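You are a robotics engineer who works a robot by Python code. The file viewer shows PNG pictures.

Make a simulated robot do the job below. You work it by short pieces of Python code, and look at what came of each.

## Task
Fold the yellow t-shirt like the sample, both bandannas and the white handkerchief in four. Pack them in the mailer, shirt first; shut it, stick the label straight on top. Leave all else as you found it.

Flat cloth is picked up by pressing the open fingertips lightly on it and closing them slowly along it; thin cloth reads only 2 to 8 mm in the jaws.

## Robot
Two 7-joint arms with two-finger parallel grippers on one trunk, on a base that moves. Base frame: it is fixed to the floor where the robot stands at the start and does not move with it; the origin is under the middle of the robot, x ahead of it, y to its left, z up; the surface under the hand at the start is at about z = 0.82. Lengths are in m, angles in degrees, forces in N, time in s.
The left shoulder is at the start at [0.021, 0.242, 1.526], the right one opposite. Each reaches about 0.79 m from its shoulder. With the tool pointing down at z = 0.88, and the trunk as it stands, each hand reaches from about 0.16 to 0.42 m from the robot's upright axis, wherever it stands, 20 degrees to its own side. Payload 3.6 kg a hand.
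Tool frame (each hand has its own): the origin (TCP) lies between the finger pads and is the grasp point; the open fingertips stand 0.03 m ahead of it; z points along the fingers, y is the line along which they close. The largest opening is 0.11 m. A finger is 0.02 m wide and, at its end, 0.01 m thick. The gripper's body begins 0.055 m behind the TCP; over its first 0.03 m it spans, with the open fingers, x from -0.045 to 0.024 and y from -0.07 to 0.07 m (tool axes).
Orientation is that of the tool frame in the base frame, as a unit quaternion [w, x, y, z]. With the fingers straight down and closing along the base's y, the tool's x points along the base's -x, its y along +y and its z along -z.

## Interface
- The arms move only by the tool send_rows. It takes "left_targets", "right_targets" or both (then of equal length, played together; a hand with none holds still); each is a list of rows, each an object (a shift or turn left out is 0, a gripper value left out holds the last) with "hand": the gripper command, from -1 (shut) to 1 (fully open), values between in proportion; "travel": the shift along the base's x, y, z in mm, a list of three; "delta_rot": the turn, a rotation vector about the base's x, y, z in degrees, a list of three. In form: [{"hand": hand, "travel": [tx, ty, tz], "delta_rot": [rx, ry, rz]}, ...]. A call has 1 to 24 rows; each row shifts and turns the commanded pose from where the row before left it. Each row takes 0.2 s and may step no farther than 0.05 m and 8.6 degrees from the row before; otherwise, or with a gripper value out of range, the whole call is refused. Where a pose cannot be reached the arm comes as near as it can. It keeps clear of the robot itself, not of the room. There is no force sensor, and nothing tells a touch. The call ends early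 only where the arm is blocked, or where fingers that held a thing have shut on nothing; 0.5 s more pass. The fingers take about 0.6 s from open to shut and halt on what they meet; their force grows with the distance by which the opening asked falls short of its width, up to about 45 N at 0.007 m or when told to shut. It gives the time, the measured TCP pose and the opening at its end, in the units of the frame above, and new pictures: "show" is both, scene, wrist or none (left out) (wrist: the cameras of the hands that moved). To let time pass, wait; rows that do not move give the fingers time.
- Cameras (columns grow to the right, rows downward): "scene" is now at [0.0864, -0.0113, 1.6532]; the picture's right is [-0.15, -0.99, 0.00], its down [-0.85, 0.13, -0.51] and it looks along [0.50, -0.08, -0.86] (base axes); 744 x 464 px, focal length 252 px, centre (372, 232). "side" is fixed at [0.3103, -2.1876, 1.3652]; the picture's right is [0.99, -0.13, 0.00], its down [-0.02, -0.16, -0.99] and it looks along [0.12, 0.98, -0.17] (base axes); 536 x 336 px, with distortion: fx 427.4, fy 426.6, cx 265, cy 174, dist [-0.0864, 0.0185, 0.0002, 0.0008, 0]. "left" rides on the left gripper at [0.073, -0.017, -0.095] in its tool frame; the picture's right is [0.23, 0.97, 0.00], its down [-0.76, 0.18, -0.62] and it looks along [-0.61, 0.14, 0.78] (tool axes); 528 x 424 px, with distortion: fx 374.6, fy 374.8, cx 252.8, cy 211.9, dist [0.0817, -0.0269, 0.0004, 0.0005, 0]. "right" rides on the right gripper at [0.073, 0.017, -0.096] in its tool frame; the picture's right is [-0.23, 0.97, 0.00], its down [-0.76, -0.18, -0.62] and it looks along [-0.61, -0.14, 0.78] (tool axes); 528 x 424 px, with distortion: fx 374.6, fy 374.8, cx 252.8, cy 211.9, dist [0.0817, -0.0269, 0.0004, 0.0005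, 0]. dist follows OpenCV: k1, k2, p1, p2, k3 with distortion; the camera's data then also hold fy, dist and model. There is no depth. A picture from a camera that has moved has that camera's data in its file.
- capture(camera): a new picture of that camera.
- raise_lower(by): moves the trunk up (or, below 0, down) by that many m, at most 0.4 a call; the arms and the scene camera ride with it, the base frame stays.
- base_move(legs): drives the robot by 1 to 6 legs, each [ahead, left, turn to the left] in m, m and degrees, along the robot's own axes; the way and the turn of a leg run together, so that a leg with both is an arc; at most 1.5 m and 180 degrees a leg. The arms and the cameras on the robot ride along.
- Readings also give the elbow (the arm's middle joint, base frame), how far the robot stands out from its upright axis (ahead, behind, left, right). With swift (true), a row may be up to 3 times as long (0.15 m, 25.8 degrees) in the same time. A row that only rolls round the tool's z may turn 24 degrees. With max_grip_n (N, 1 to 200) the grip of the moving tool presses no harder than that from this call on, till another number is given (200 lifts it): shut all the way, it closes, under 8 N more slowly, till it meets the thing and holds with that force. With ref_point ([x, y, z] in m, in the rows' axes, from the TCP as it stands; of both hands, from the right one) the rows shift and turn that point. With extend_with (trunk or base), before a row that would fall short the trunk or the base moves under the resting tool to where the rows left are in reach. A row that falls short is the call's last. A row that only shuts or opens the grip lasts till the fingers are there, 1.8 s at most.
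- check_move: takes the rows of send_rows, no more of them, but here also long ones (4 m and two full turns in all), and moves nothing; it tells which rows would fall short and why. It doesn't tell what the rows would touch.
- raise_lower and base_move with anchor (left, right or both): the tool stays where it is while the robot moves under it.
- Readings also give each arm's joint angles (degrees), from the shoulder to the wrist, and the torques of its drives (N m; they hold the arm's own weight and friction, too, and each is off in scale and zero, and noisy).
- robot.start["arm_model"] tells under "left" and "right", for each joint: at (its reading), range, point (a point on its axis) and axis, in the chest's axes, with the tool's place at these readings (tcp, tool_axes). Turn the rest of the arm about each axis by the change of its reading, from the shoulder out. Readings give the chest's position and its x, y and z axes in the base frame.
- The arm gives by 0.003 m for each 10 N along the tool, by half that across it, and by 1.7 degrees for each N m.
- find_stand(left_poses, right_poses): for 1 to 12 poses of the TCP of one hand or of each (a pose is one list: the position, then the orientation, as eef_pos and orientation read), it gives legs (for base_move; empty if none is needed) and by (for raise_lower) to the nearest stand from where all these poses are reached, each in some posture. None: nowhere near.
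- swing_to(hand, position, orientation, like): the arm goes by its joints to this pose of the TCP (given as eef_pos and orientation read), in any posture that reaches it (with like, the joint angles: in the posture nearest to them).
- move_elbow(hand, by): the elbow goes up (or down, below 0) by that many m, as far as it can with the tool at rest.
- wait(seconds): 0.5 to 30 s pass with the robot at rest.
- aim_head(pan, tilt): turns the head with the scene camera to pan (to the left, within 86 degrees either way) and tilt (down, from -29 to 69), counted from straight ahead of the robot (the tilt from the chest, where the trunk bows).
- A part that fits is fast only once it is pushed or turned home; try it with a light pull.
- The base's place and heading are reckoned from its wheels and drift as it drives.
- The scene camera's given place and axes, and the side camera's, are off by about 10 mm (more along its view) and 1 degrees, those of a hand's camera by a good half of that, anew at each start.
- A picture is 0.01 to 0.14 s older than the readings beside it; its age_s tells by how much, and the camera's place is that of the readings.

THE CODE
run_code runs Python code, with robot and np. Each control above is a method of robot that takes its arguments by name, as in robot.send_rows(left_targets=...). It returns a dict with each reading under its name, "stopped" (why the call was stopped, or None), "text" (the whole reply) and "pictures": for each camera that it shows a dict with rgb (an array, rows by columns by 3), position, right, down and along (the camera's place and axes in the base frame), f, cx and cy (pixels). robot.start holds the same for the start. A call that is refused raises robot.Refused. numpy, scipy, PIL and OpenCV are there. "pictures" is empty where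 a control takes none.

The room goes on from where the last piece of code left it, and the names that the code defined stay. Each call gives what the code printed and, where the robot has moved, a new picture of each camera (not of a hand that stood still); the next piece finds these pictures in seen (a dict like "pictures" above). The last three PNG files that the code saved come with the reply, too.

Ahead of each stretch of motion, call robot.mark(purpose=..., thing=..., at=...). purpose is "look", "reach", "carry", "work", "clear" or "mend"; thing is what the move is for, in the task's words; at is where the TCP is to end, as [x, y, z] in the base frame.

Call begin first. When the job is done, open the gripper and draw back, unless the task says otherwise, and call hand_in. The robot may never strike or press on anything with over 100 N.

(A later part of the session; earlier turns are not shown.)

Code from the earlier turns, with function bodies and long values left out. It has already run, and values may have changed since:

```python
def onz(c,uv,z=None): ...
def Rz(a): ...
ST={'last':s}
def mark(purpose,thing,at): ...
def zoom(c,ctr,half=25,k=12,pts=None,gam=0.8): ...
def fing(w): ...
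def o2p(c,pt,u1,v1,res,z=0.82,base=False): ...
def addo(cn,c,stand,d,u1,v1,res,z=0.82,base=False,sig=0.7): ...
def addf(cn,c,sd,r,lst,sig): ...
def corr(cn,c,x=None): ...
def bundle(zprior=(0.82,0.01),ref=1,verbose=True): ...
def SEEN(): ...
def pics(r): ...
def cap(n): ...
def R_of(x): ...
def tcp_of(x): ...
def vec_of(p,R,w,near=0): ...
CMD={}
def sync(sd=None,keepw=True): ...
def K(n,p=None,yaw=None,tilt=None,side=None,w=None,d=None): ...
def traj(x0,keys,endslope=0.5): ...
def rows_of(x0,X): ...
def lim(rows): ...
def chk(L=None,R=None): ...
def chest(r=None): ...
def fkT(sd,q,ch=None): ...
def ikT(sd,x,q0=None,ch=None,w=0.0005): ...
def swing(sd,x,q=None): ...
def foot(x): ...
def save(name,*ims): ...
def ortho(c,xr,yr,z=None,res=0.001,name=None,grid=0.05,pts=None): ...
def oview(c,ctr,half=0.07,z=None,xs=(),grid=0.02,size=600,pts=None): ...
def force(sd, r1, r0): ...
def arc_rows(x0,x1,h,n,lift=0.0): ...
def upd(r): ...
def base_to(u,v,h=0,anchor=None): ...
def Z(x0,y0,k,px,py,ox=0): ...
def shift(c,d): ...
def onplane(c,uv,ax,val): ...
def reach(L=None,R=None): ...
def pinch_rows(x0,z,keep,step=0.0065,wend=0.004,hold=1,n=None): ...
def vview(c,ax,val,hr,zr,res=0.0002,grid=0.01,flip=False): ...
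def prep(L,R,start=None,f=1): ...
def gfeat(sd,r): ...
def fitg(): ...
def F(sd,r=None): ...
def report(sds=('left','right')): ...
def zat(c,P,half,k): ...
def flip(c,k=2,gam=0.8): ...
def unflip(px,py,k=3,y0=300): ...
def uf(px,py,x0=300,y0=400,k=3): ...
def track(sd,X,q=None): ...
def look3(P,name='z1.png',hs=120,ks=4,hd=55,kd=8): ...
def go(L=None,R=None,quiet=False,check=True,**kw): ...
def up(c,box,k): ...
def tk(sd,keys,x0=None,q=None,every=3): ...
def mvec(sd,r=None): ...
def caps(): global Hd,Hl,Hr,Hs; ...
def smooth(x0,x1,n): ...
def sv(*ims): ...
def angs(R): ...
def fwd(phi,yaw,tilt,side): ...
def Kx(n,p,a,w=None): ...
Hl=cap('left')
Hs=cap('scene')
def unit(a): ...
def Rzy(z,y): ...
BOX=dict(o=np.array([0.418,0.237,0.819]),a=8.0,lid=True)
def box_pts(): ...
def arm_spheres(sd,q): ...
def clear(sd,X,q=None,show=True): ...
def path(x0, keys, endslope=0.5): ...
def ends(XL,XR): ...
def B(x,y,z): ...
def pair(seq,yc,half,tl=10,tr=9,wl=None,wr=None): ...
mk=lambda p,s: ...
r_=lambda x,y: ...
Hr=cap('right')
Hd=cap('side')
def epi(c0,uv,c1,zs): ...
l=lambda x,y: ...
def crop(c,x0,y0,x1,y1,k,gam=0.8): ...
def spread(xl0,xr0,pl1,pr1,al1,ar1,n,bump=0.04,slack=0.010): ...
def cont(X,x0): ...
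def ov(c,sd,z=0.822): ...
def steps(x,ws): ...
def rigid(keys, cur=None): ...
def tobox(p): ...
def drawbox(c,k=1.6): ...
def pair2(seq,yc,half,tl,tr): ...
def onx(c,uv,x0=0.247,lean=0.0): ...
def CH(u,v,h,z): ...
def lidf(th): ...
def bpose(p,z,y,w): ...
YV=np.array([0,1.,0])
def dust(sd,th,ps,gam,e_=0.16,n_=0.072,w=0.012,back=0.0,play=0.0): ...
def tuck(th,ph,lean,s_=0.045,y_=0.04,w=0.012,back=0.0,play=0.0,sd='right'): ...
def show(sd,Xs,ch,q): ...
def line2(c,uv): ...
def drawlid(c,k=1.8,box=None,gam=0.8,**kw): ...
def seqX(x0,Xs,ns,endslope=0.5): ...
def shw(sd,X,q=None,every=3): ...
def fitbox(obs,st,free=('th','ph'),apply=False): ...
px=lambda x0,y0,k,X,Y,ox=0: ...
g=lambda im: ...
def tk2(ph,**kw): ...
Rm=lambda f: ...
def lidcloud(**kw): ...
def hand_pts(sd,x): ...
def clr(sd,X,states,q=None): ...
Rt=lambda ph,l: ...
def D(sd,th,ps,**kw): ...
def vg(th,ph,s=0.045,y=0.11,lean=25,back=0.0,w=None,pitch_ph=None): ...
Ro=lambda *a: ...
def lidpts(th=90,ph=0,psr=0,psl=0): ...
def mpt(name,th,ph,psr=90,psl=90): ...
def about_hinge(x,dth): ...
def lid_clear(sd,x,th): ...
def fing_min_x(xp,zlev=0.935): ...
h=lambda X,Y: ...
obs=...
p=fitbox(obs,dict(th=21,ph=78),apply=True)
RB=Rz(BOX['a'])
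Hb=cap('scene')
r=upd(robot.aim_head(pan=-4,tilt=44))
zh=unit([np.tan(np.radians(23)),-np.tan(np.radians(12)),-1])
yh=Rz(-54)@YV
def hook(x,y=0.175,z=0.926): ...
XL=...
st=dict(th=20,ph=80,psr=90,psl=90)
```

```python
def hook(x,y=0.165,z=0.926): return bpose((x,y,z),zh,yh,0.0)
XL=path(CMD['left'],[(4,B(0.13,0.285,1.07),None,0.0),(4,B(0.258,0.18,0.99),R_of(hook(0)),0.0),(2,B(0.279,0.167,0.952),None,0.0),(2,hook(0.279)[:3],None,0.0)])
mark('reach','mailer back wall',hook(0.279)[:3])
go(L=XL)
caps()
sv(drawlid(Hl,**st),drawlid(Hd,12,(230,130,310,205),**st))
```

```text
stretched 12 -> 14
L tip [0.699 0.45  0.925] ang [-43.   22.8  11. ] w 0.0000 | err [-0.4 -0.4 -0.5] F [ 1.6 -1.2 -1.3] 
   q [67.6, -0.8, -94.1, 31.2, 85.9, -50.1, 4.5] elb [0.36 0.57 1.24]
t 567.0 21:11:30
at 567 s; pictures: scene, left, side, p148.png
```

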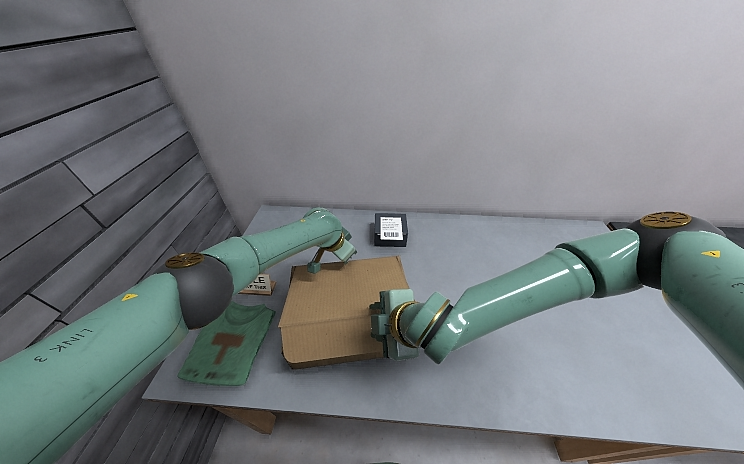

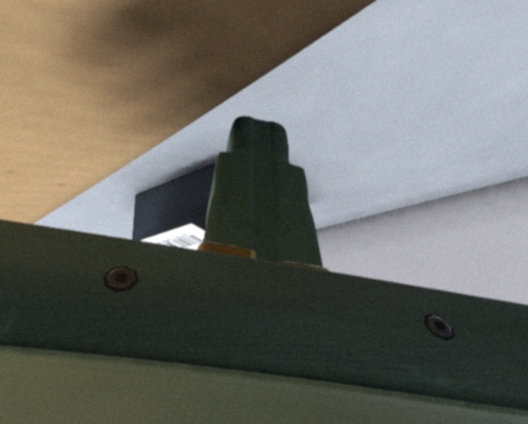

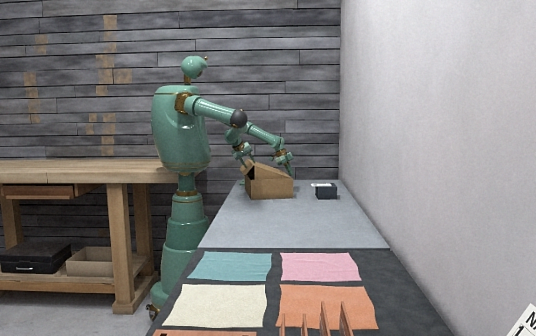

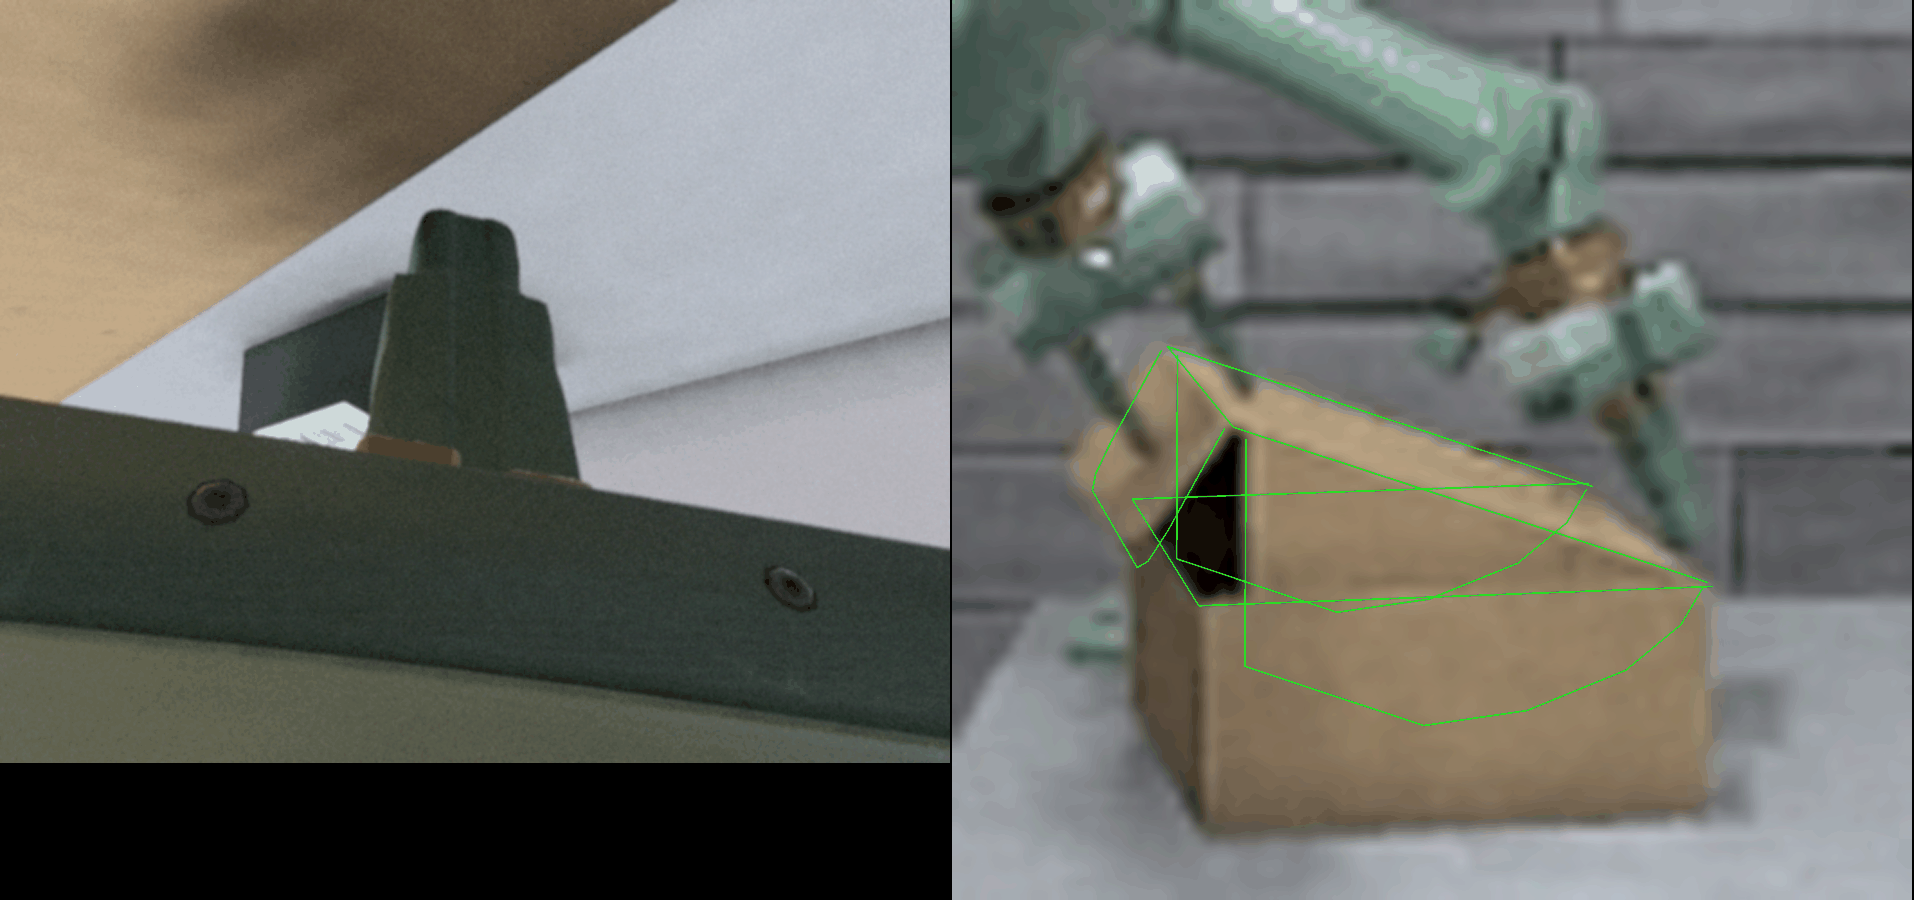

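```python
mark('mend','mailer tuck flap',hook(0.249)[:3])
go(L=[K(2,p=hook(0.270,z=0.924)[:3]),K(4,p=hook(0.249,z=0.924)[:3])])
report(['right']); caps()
o_save=(BOX['o'].copy(),BOX['a'])
BOX['o']=BOX['o']+RB@[-0.021,0,0]
st=dict(th=23.5,ph=110,psr=90,psl=90)
sv(drawlid(Hr,**st),drawlid(Hd,12,(230,130,310,205),**st)); sv(drawlid(Hs,5,(260,240,440,400),**st),drawlid(Hl,**st))
```

```text
L tip [0.673 0.447 0.925] ang [-43.   22.9  11.4] w 0.0000 | err [2.9 2.  0.6] F [4.6 2.9 5. ] 
   q [69.6, 6.6, -100.9, 48.9, 79.5, -50.2, 20.7] elb [0.36 0.62 1.25]
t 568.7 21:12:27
R tip [0.456 0.346 1.009] ang [107.9  17.5 -32. ] w 0.0454 | err [-1.2 -0.5 -0.4] F [-3.6 -1.7  1.2] 
   q [78.3, 30.1, -115.1, 123.9, 42.8, -70.7, 40.8] elb [ 0.42 -0.01  1.29]
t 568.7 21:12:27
at 569 s; pictures: scene, left, side, p149.png, p150.png
```

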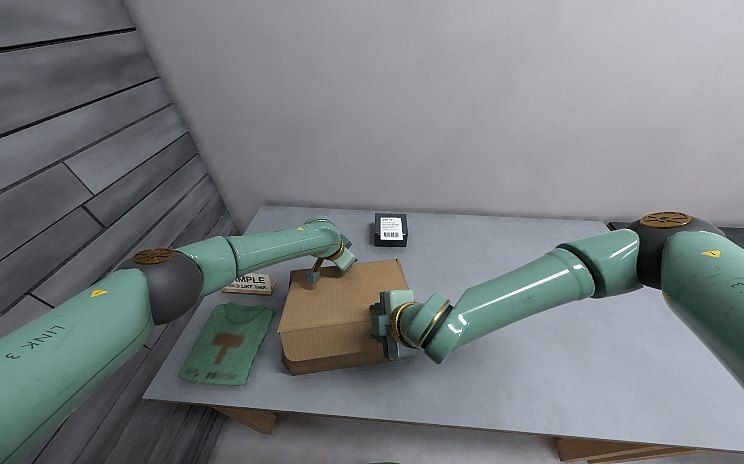

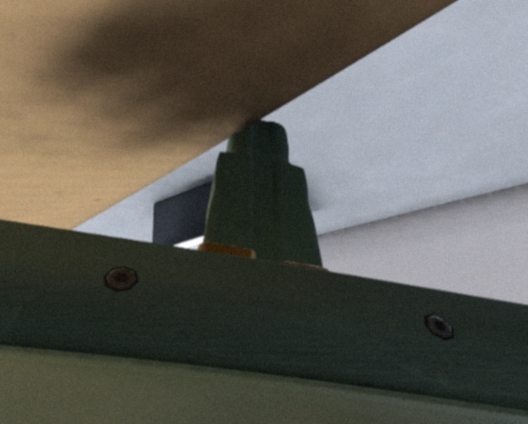

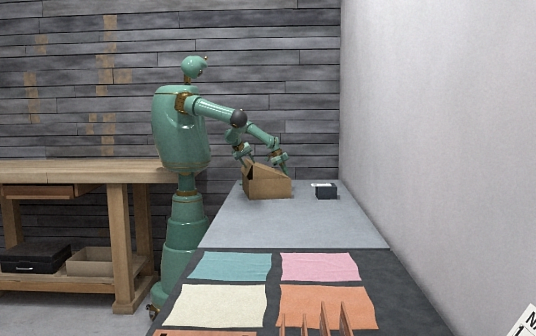

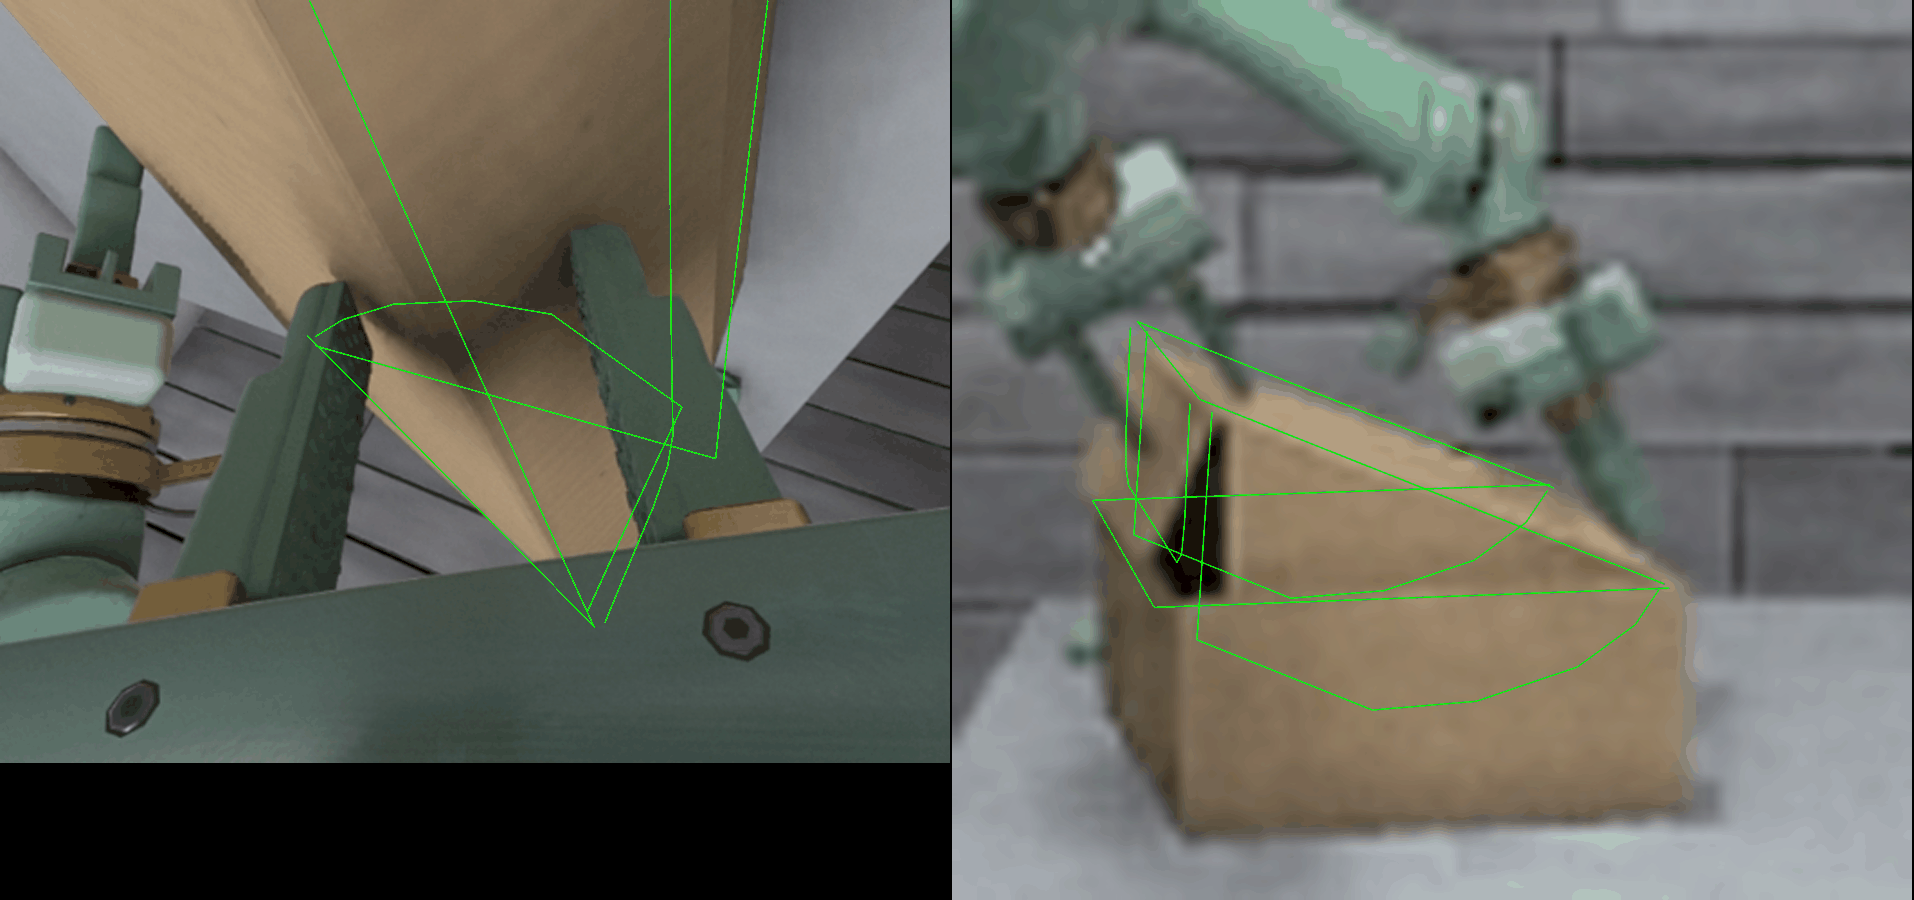

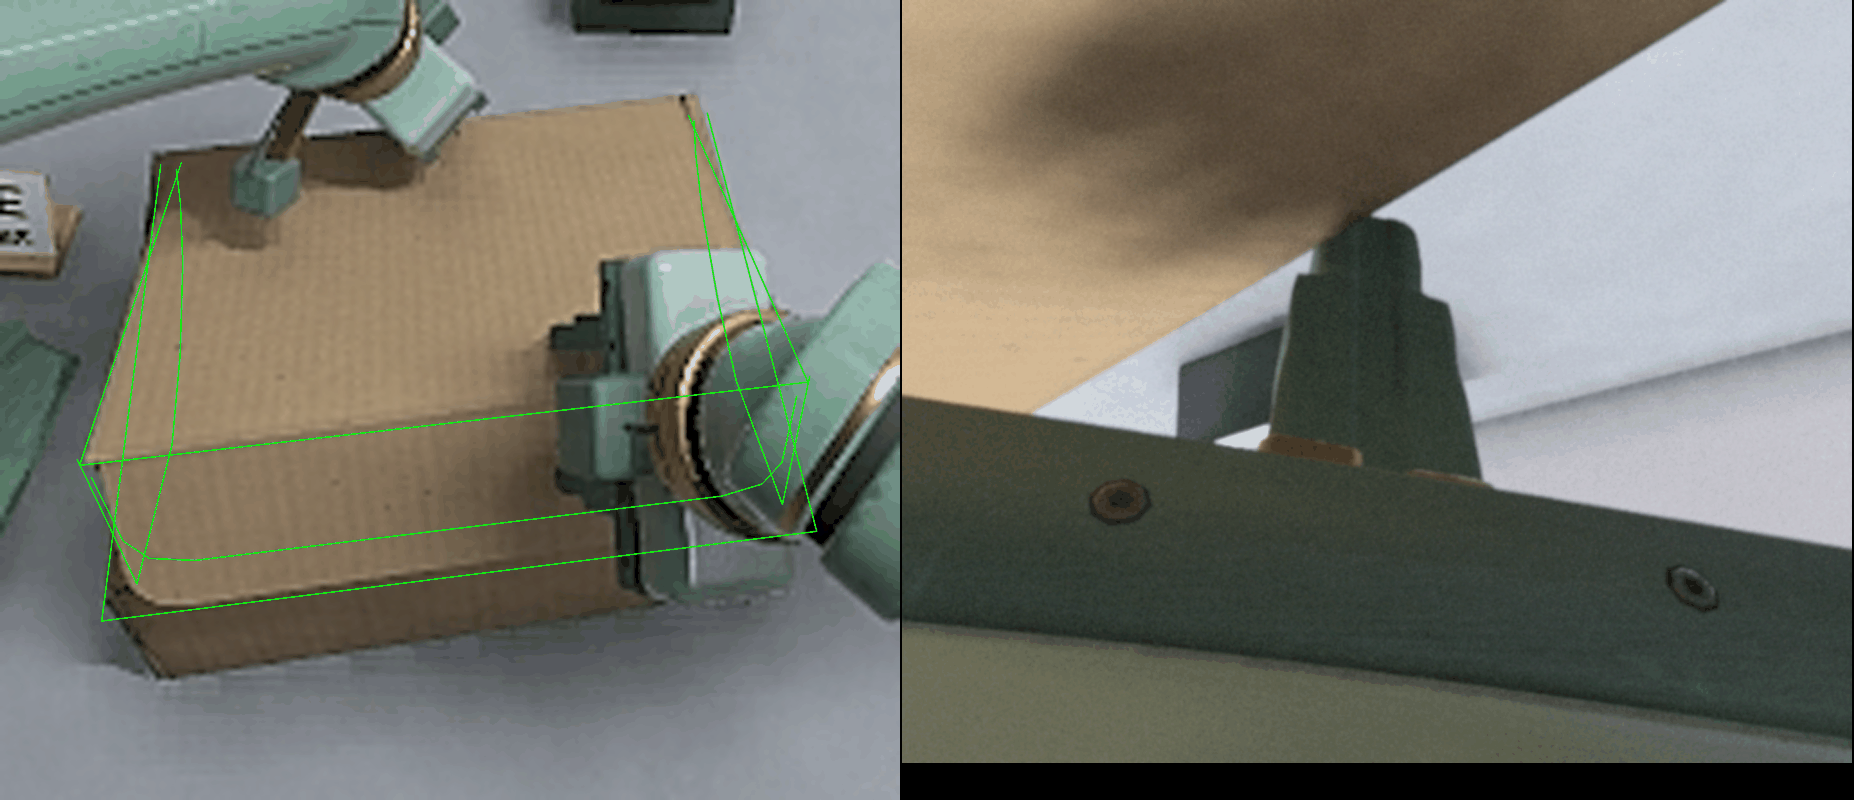

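```python
h=lambda X,Y: px(260,240,5,X,Y)
obs=[(Hs,'BL',h(152,156),1),(Hs,'BR',h(696,94),1),(Hs,'FL',h(107,600),1),(Hs,'FLb',h(160,679),1),(Hs,'fL',h(88,461),0.7),(Hs,'tL',h(185,607),0.5),(Hd,'BRb',px(230,130,12,1687+9,818,952),0.7),(Hd,'FRb',px(230,130,12,1187+5,836,952),0.7)]
p=fitbox(obs,dict(th=22,ph=93),apply=True); RB=Rz(BOX['a']); A_=BOX['a']
st=dict(th=p[3],ph=p[4],psr=90,psl=90); print(tobox(mpt('tR',**st)),tobox(mvec('right')),tobox(mvec('left')))
ex=RB@[1,0,0]
go(L=[K(4,d=-0.007*ex)],R=[K(4,d=0.009*ex+np.array([0,0,0.001]))])
caps(); st['ph']=110; st['th']+=1.5; BOX['o']=BOX['o']-0.005*ex
sv(drawlid(Hr,**st),drawlid(Hd,12,(230,130,310,205),**st)); sv(drawlid(Hs,5,(260,240,440,400),**st),crop(Hs,265,320,395,390,8))
```

```text
box [0.45  0.234] 11.88 {'th': np.float64(21.5), 'ph': np.float64(88.6)} res [ 0.4 -0.7 -0.3 -0.  -0.4 -0.   0.1  0.6 -0.2 -0.1  0.8  0.1  0.2 -0.2 -0.2  0.2]
[-0.01   0.04   0.946] [0.029 0.108 1.009] [0.262 0.162 0.925]
L tip [0.666 0.446 0.925] ang [-43.   22.9  11.6] w 0.0000 | err [3.3 3.1 1.3] F [8.6 3.7 3.5] 
   q [69.8, 7.9, -101.6, 52.2, 77.7, -50.7, 24.0] elb [0.36 0.62 1.25]
R tip [0.464 0.347 1.01 ] ang [108.   17.4 -31.7] w 0.0454 | err [-2.3 -1.  -0.6] F [-5.8 -1.9  1.1] 
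   q [79.1, 30.0, -114.9, 122.5, 44.0, -68.9, 39.2] elb [ 0.42 -0.01  1.3 ]
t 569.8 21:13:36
at 570 s; pictures: scene, right, left, side, p151.png, p152.png
```

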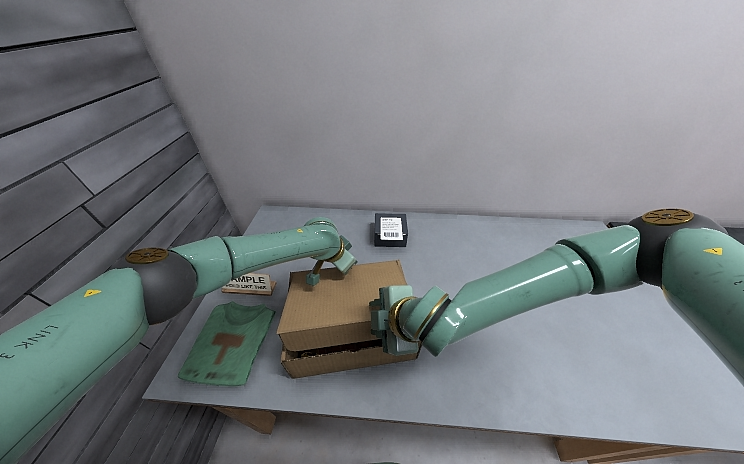

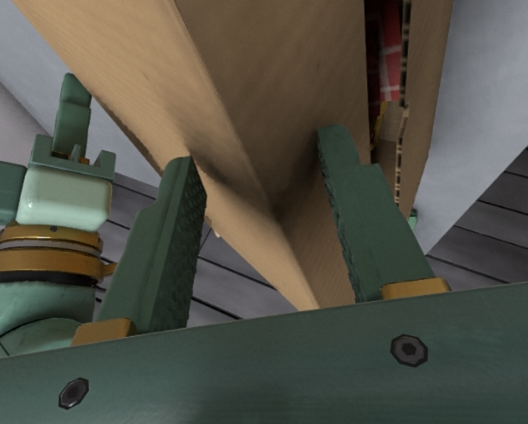

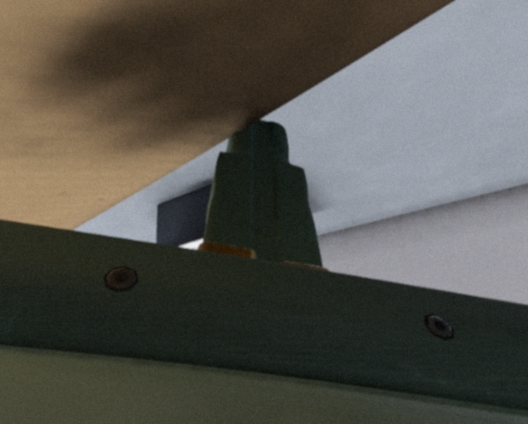

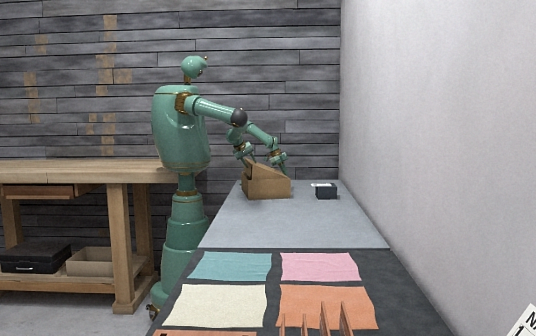

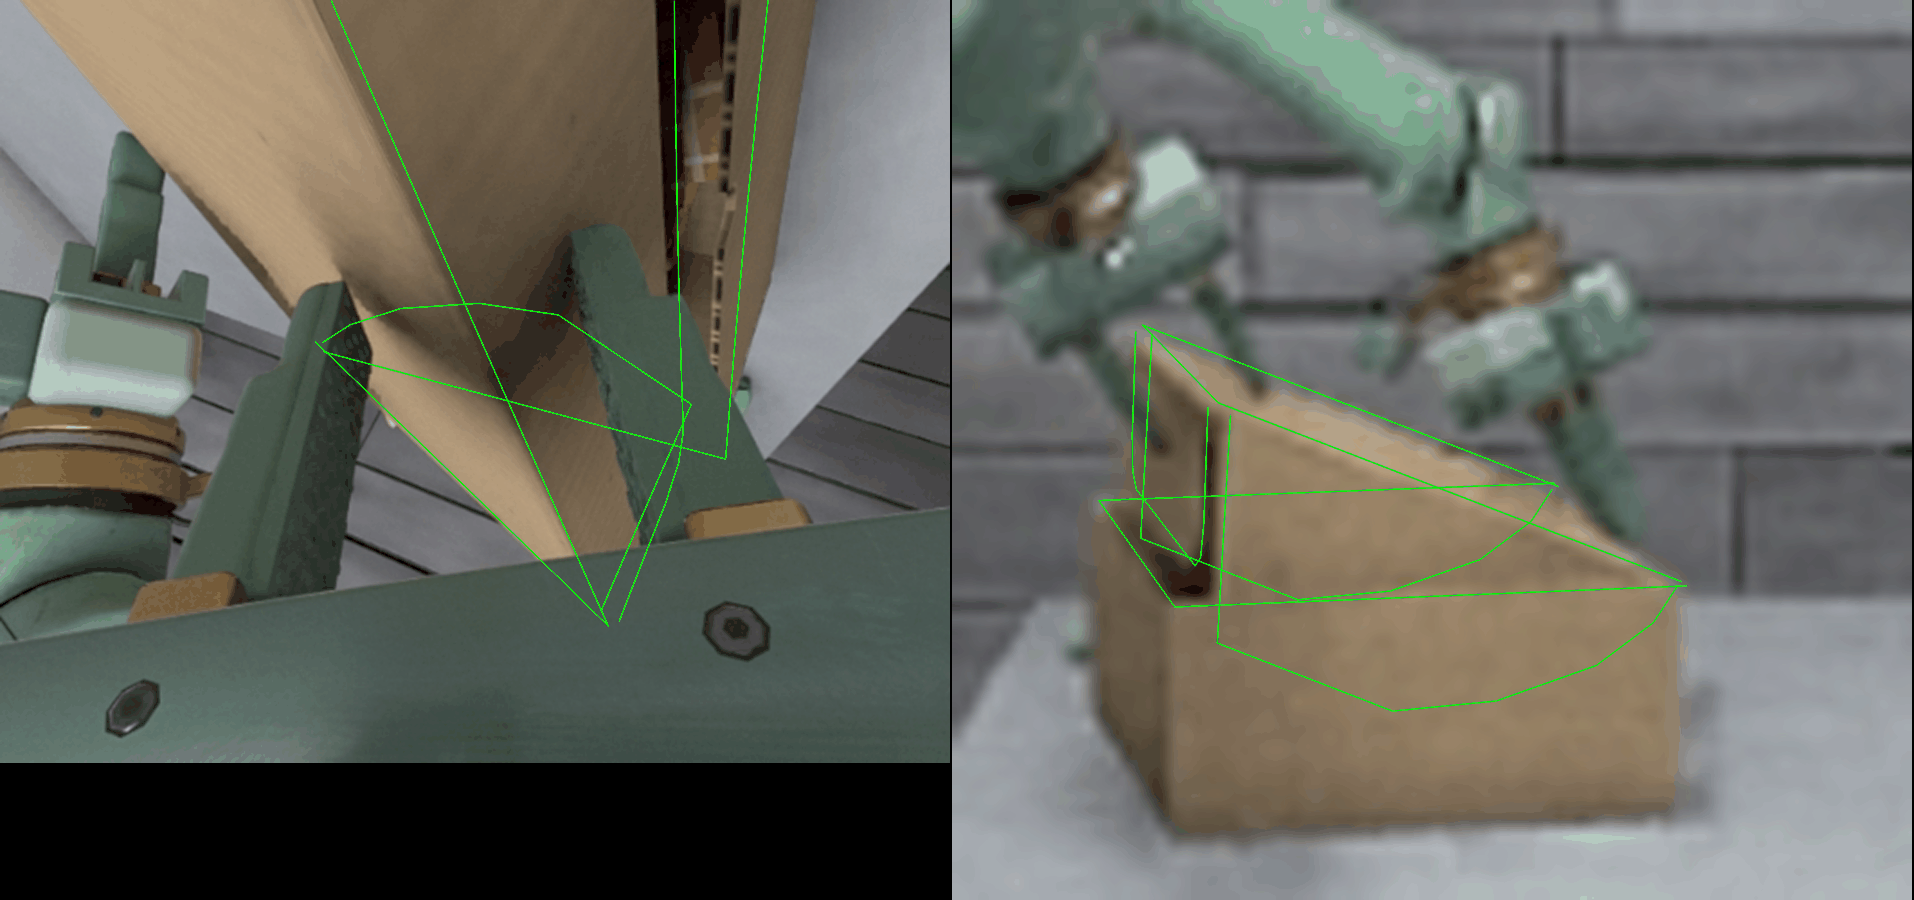

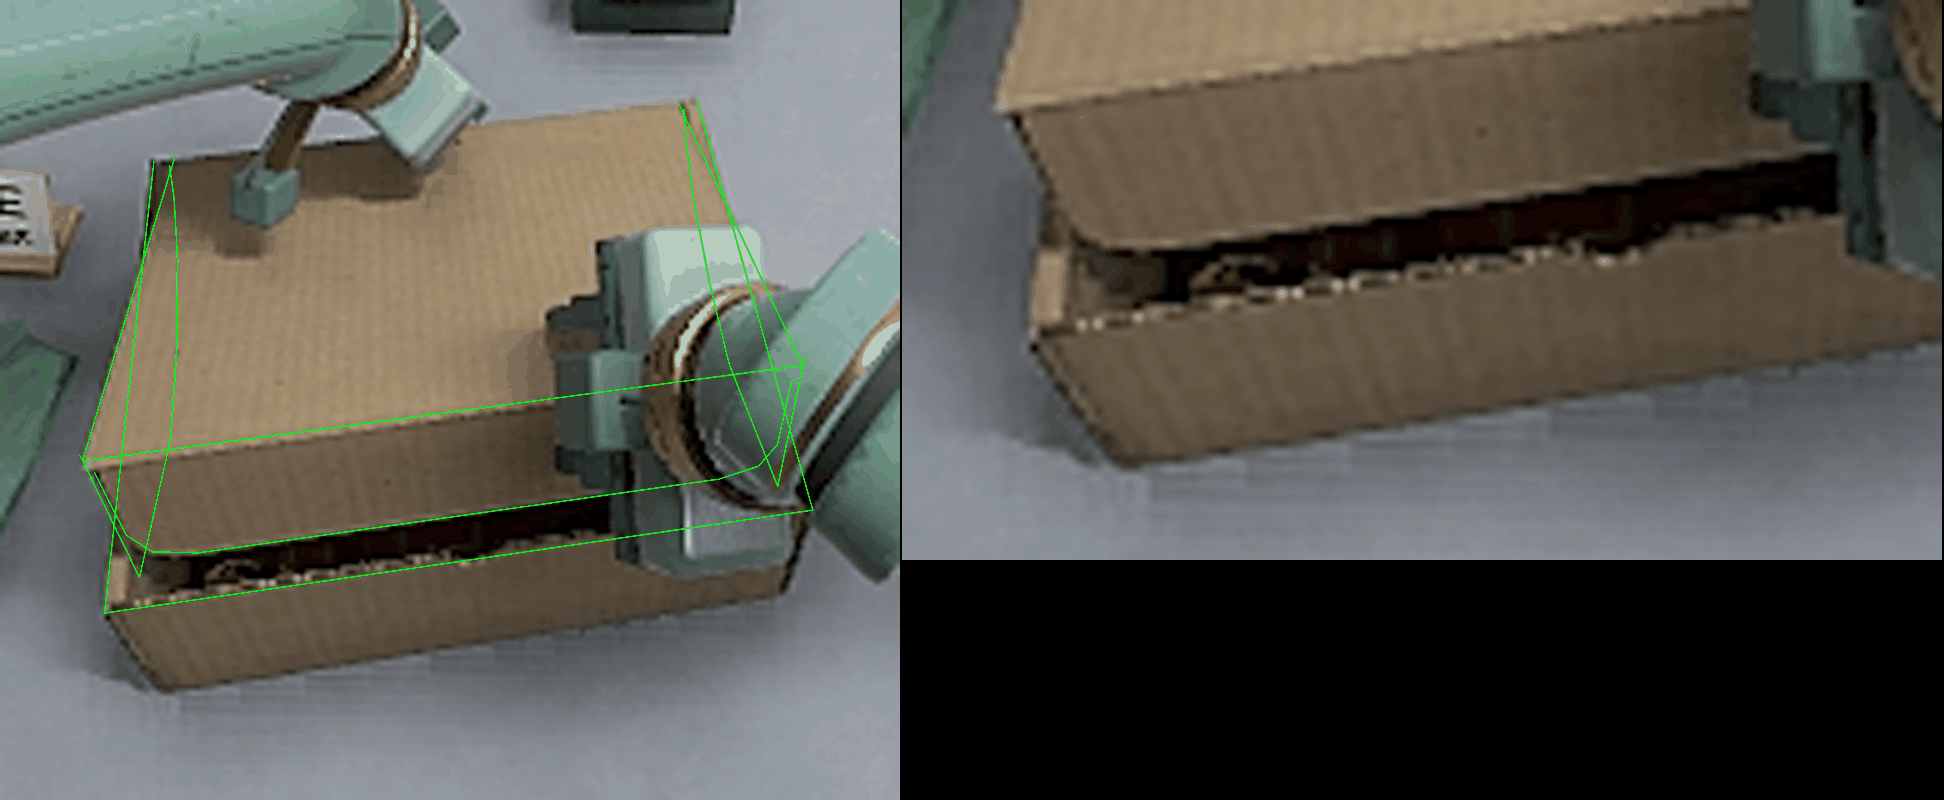

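```python
xv=CMD['right'].copy()
XR=cont(np.array([about_hinge(xv,d) for d in 10*np.array([0.15,0.4,0.68,0.9,1.0])]),xv)
print(reach(None,XR)); mark('work','mailer lid',XR[-1][:3])
go(R=XR); report(['left'])
caps(); st=dict(th=12.8,ph=108,psr=90,psl=90)
sv(drawlid(Hr,**st),drawlid(Hd,12,(230,130,310,205),**st)); sv(drawlid(Hs,5,(260,240,440,400),**st),crop(Hs,265,320,395,390,8))
```

```text
every row is in reach
R tip [0.454 0.346 0.973] ang [111.1  16.3 -42. ] w 0.0454 | err [-1.6 -0.6 -0.5] F [-4.  -1.9  0.8] 
   q [67.6, 29.9, -116.5, 120.6, 23.1, -74.9, 45.4] elb [ 0.4  -0.01  1.24]
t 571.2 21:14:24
L tip [0.666 0.446 0.925] ang [-43.   22.9  11.6] w 0.0000 | err [2.9 3.  1.5] F [7.3 4.  3.8] 
   q [69.9, 7.9, -101.5, 52.3, 77.8, -50.8, 24.0] elb [0.36 0.62 1.25]
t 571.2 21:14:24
at 571 s; pictures: scene, right, side, p153.png, p154.png
```

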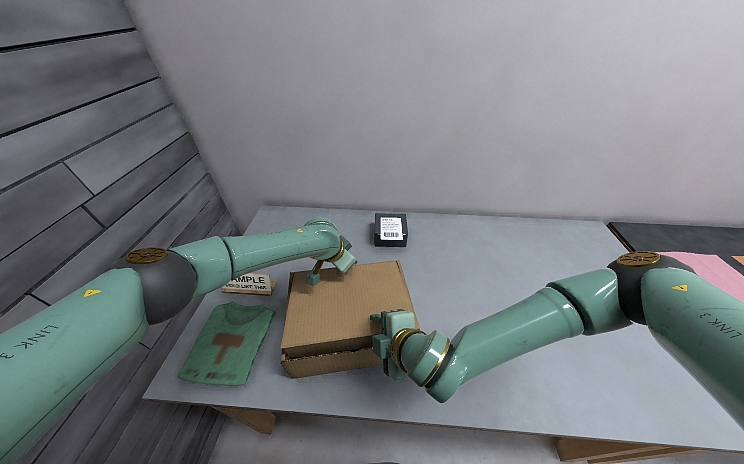

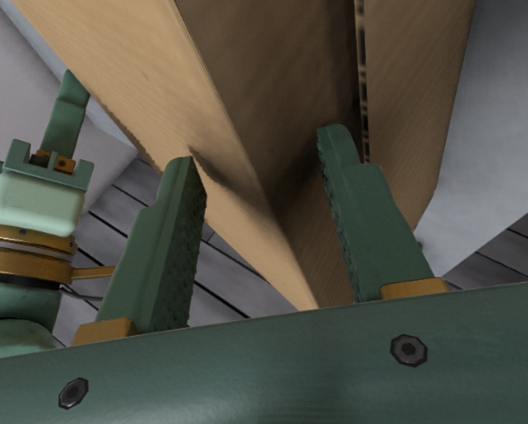

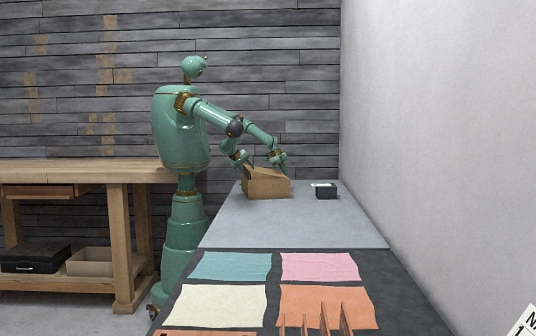

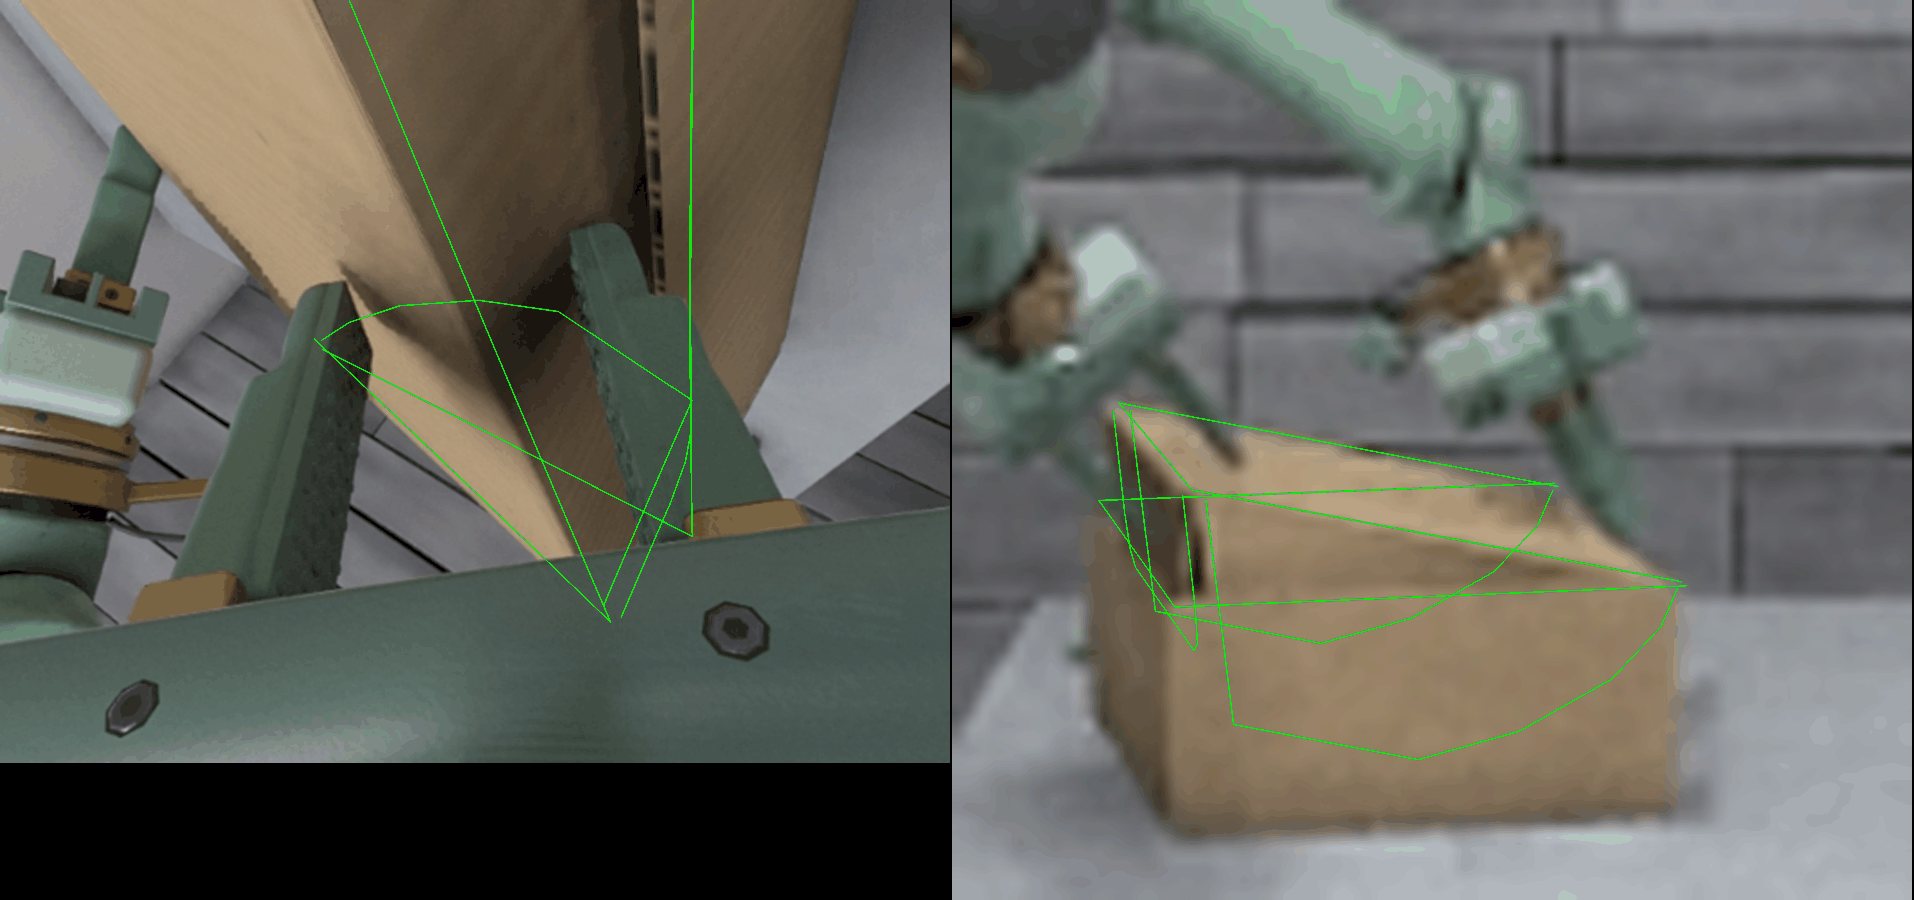

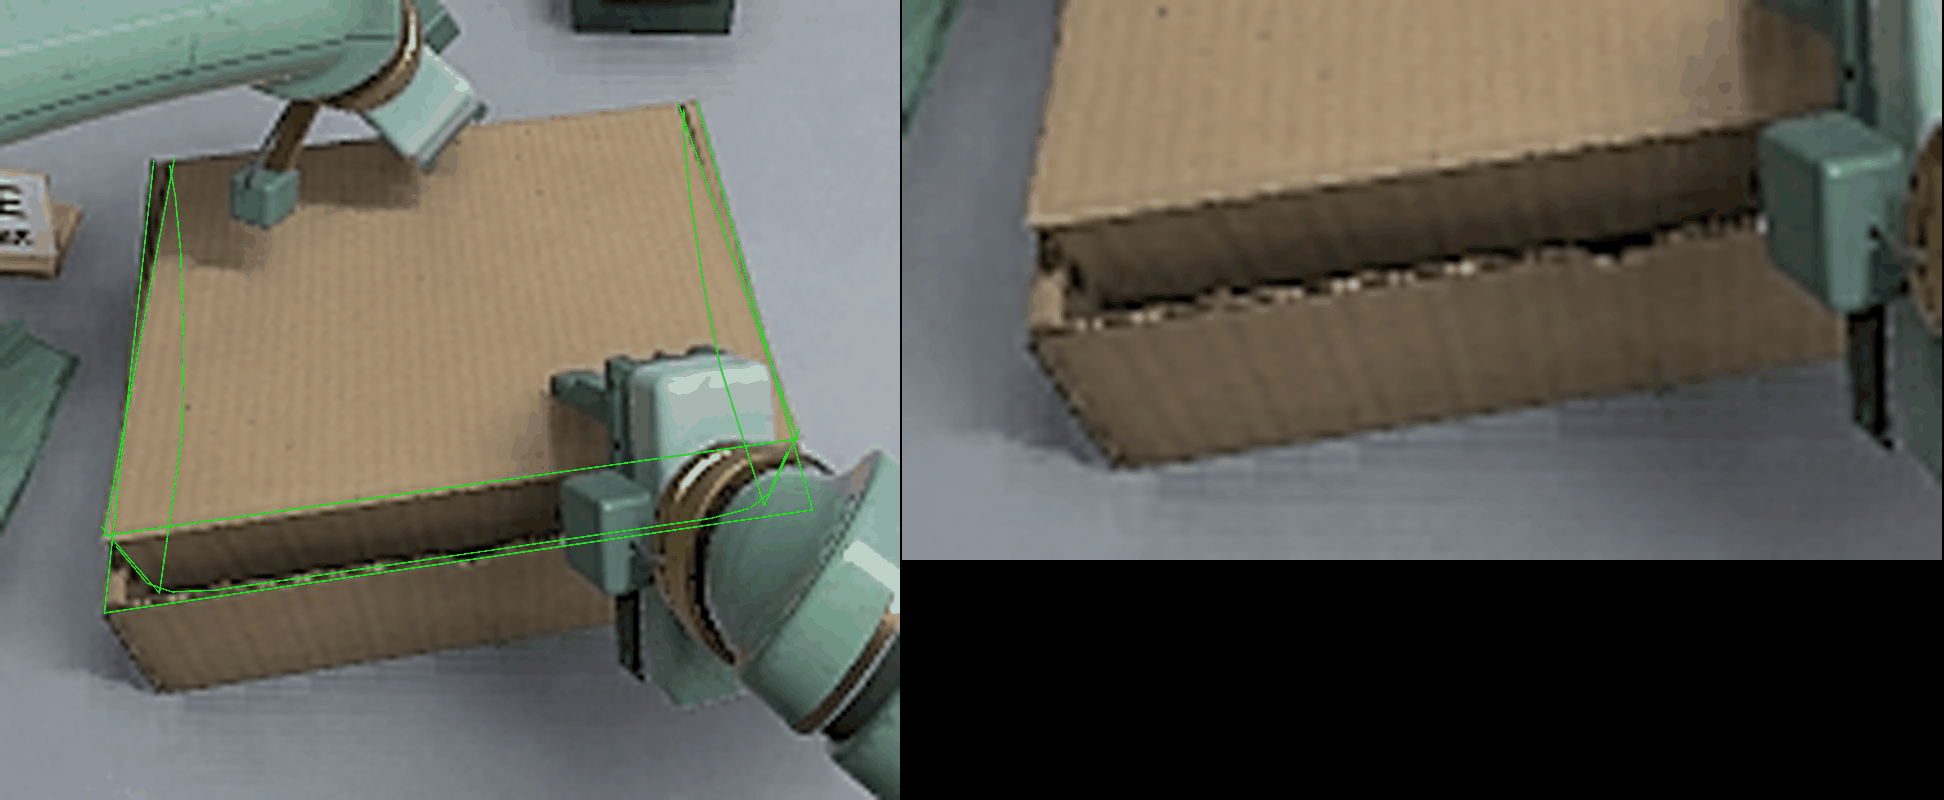

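```python
BOX['o']=BOX['o']+RB@[0.002,0,0]
def rear(px_,z,pitch,lean,w=0.045,y=0.108):
    b=np.array([np.sin(np.radians(pitch)),0,-np.cos(np.radians(pitch))]); g=np.radians(lean)
    zz=b*np.cos(g)+YV*np.sin(g); xx=-YV*np.cos(g)+b*np.sin(g); yy=np.cross(zz,xx)
    return bpose(np.array([px_,y,z])+yy*w/2,zz,yy,w)
x=CMD['right']; print(tobox(x[:3]+R_of(x)@[0,-x[6]/2,0]), np.round(rear(0.047,0.988,40,20),3), np.round(x,3))
XR=seqX(x,[rear(0.046,0.977,22,16),rear(0.044,0.957,6,12),rear(0.043,0.9405,-2,9)],[3,3,3])
print(reach(None,XR))
F0r=F('right')
go(R=XR); report(['left'])
caps(); st=dict(th=0,ph=90,psr=90,psl=90)
sv(drawlid(Hr,**st),crop(Hd,230,130,310,205,12,0.7)); sv(drawlid(Hs,5,(260,240,440,400),**st),crop(Hs,265,320,395,390,8))
```

```text
[0.049 0.107 0.989] [  0.454   0.345   0.974 115.044  15.189 -41.763   0.045] [  0.456   0.346   0.974 111.12   16.182 -42.758   0.046]
every row is in reach
STOPPED: stopped in row 4 (right hand): the held thing left the tool; the commanded pose is now the measured one
TEXT: ['stopped in row 4 (right hand): the held thing left the tool; the commanded pose is now the measured one']
R tip [0.449 0.344 0.966] ang [107.   14.5 -19.3] w 0.0446 | err [ 4.3  0.8 24.9] F [-0.6 -0.4  2.1] 
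   q [81.1, 25.1, -118.8, 114.4, 57.7, -61.0, 28.9] elb [0.43 0.02 1.3 ]
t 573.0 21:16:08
Traceback (most recent call last):
  File "code266", line 10, in <module>
    go(R=XR); report(['left'])
    ~~^^^^^^
  File "code96", line 14, in go
    report(list(X)); sync(); raise RuntimeError('stopped, synced')
                             ^^^^^^^^^^^^^^^^^^^^^^^^^^^^^^^^^^^^^
RuntimeError: stopped, synced
at 573 s; pictures: scene, right, side
```

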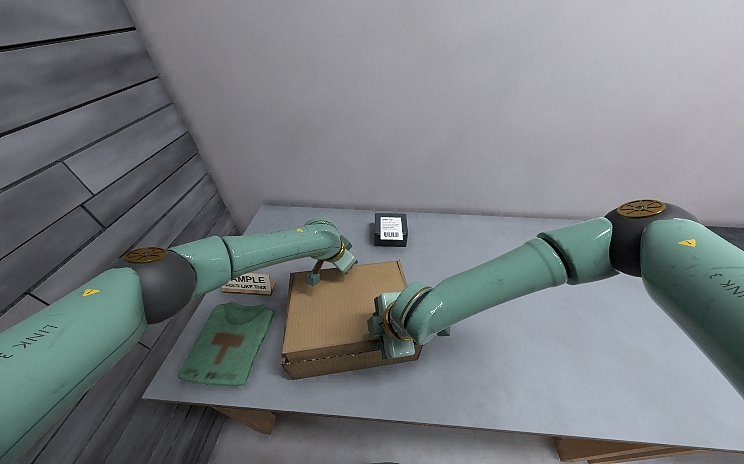

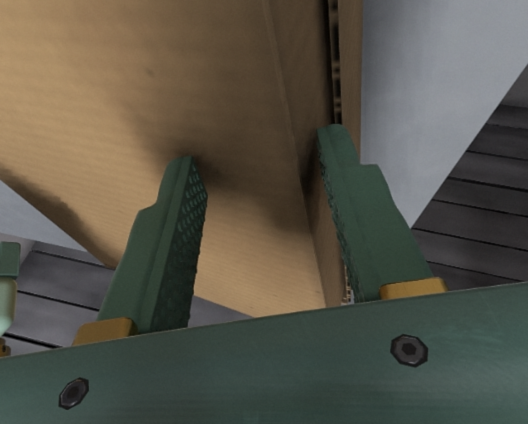

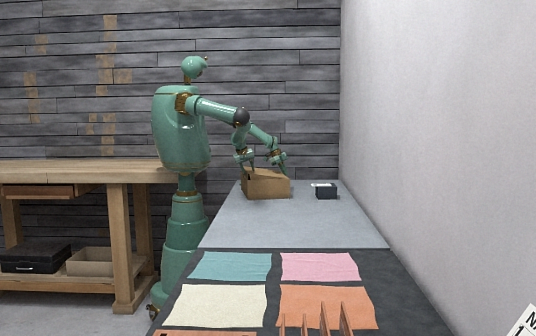

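```python
caps()
print(CMD)
print(F('right'),F('left'))
sv(Hs['rgb'],Hr['rgb'],Hl['rgb'])
```

```text
{'left': array([  0.665,   0.444,   0.926, -43.049,  22.928,  11.26 ,   0.   ]), 'right': array([  0.449,   0.344,   0.966, 106.997,  14.482, -19.308,   0.045])}
[-0.6 -0.4  2.1] [0.6 0.4 3.3]
at 573 s; pictures: p155.png
```

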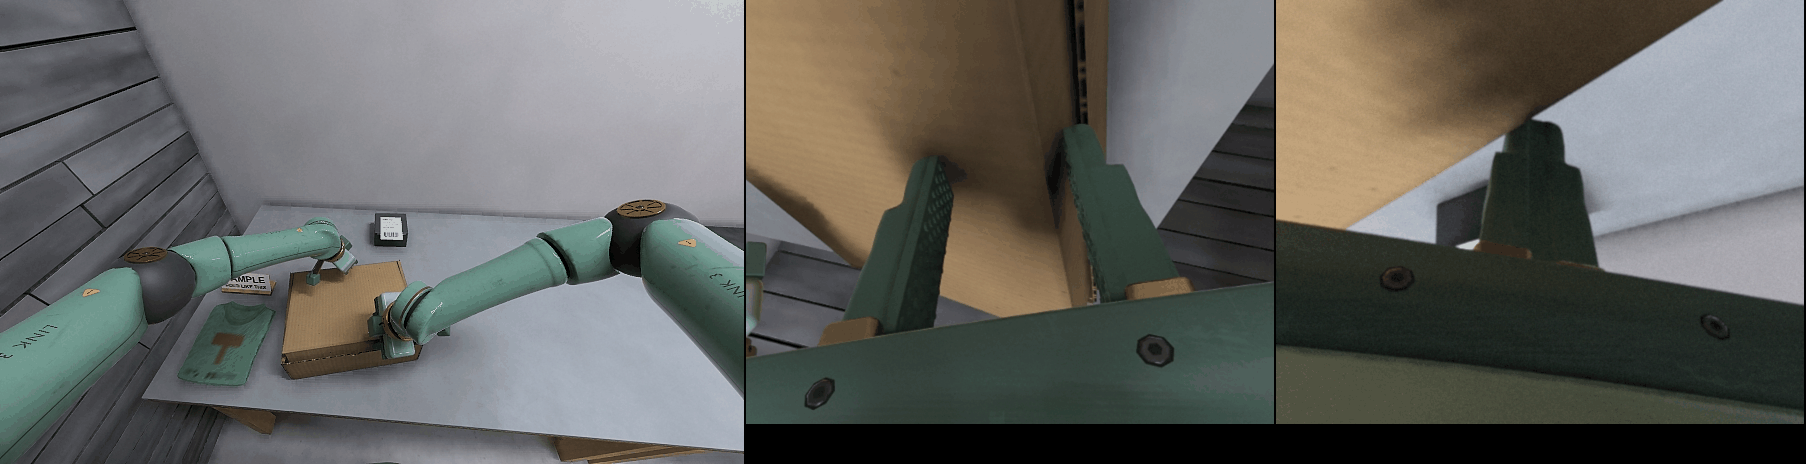

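```python
Xs=seqX(CMD['right'],[rear(0.044,0.957,6,12),rear(0.043,0.9405,-2,9)],[3,3])
print(np.round(Xs,3))
mark('work','mailer lid',Xs[-1][:3])
go(R=Xs)
print(F('right'),F('left'))
caps()
sv(crop(Hs,250,230,470,400,4),Hr['rgb'],crop(Hd,260,160,400,240,4))
```

```text
[[  0.448   0.344   0.963 105.644  13.729 -14.882   0.045]
 [  0.447   0.344   0.959 104.359  12.878 -10.489   0.045]
 [  0.446   0.344   0.955 103.148  11.933  -6.133   0.045]
 [  0.445   0.344   0.95  102.57   10.979  -3.396   0.045]
 [  0.445   0.343   0.945 102.04    9.998  -0.677   0.045]
 [  0.445   0.343   0.941 101.559   8.994   2.025   0.045]]
R tip [0.445 0.343 0.942] ang [101.9   9.    1.9] w 0.0446 | err [ 0.2 -0.4  0.7] F [-0.5 -0.3  2.6] 
   q [83.9, 16.5, -120.1, 96.8, 96.8, -59.3, 4.4] elb [0.44 0.07 1.31]
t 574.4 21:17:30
[-0.5 -0.3  2.6] [ 1.  -0.6  1.7]
at 574 s; pictures: scene, right, side, p156.png
```

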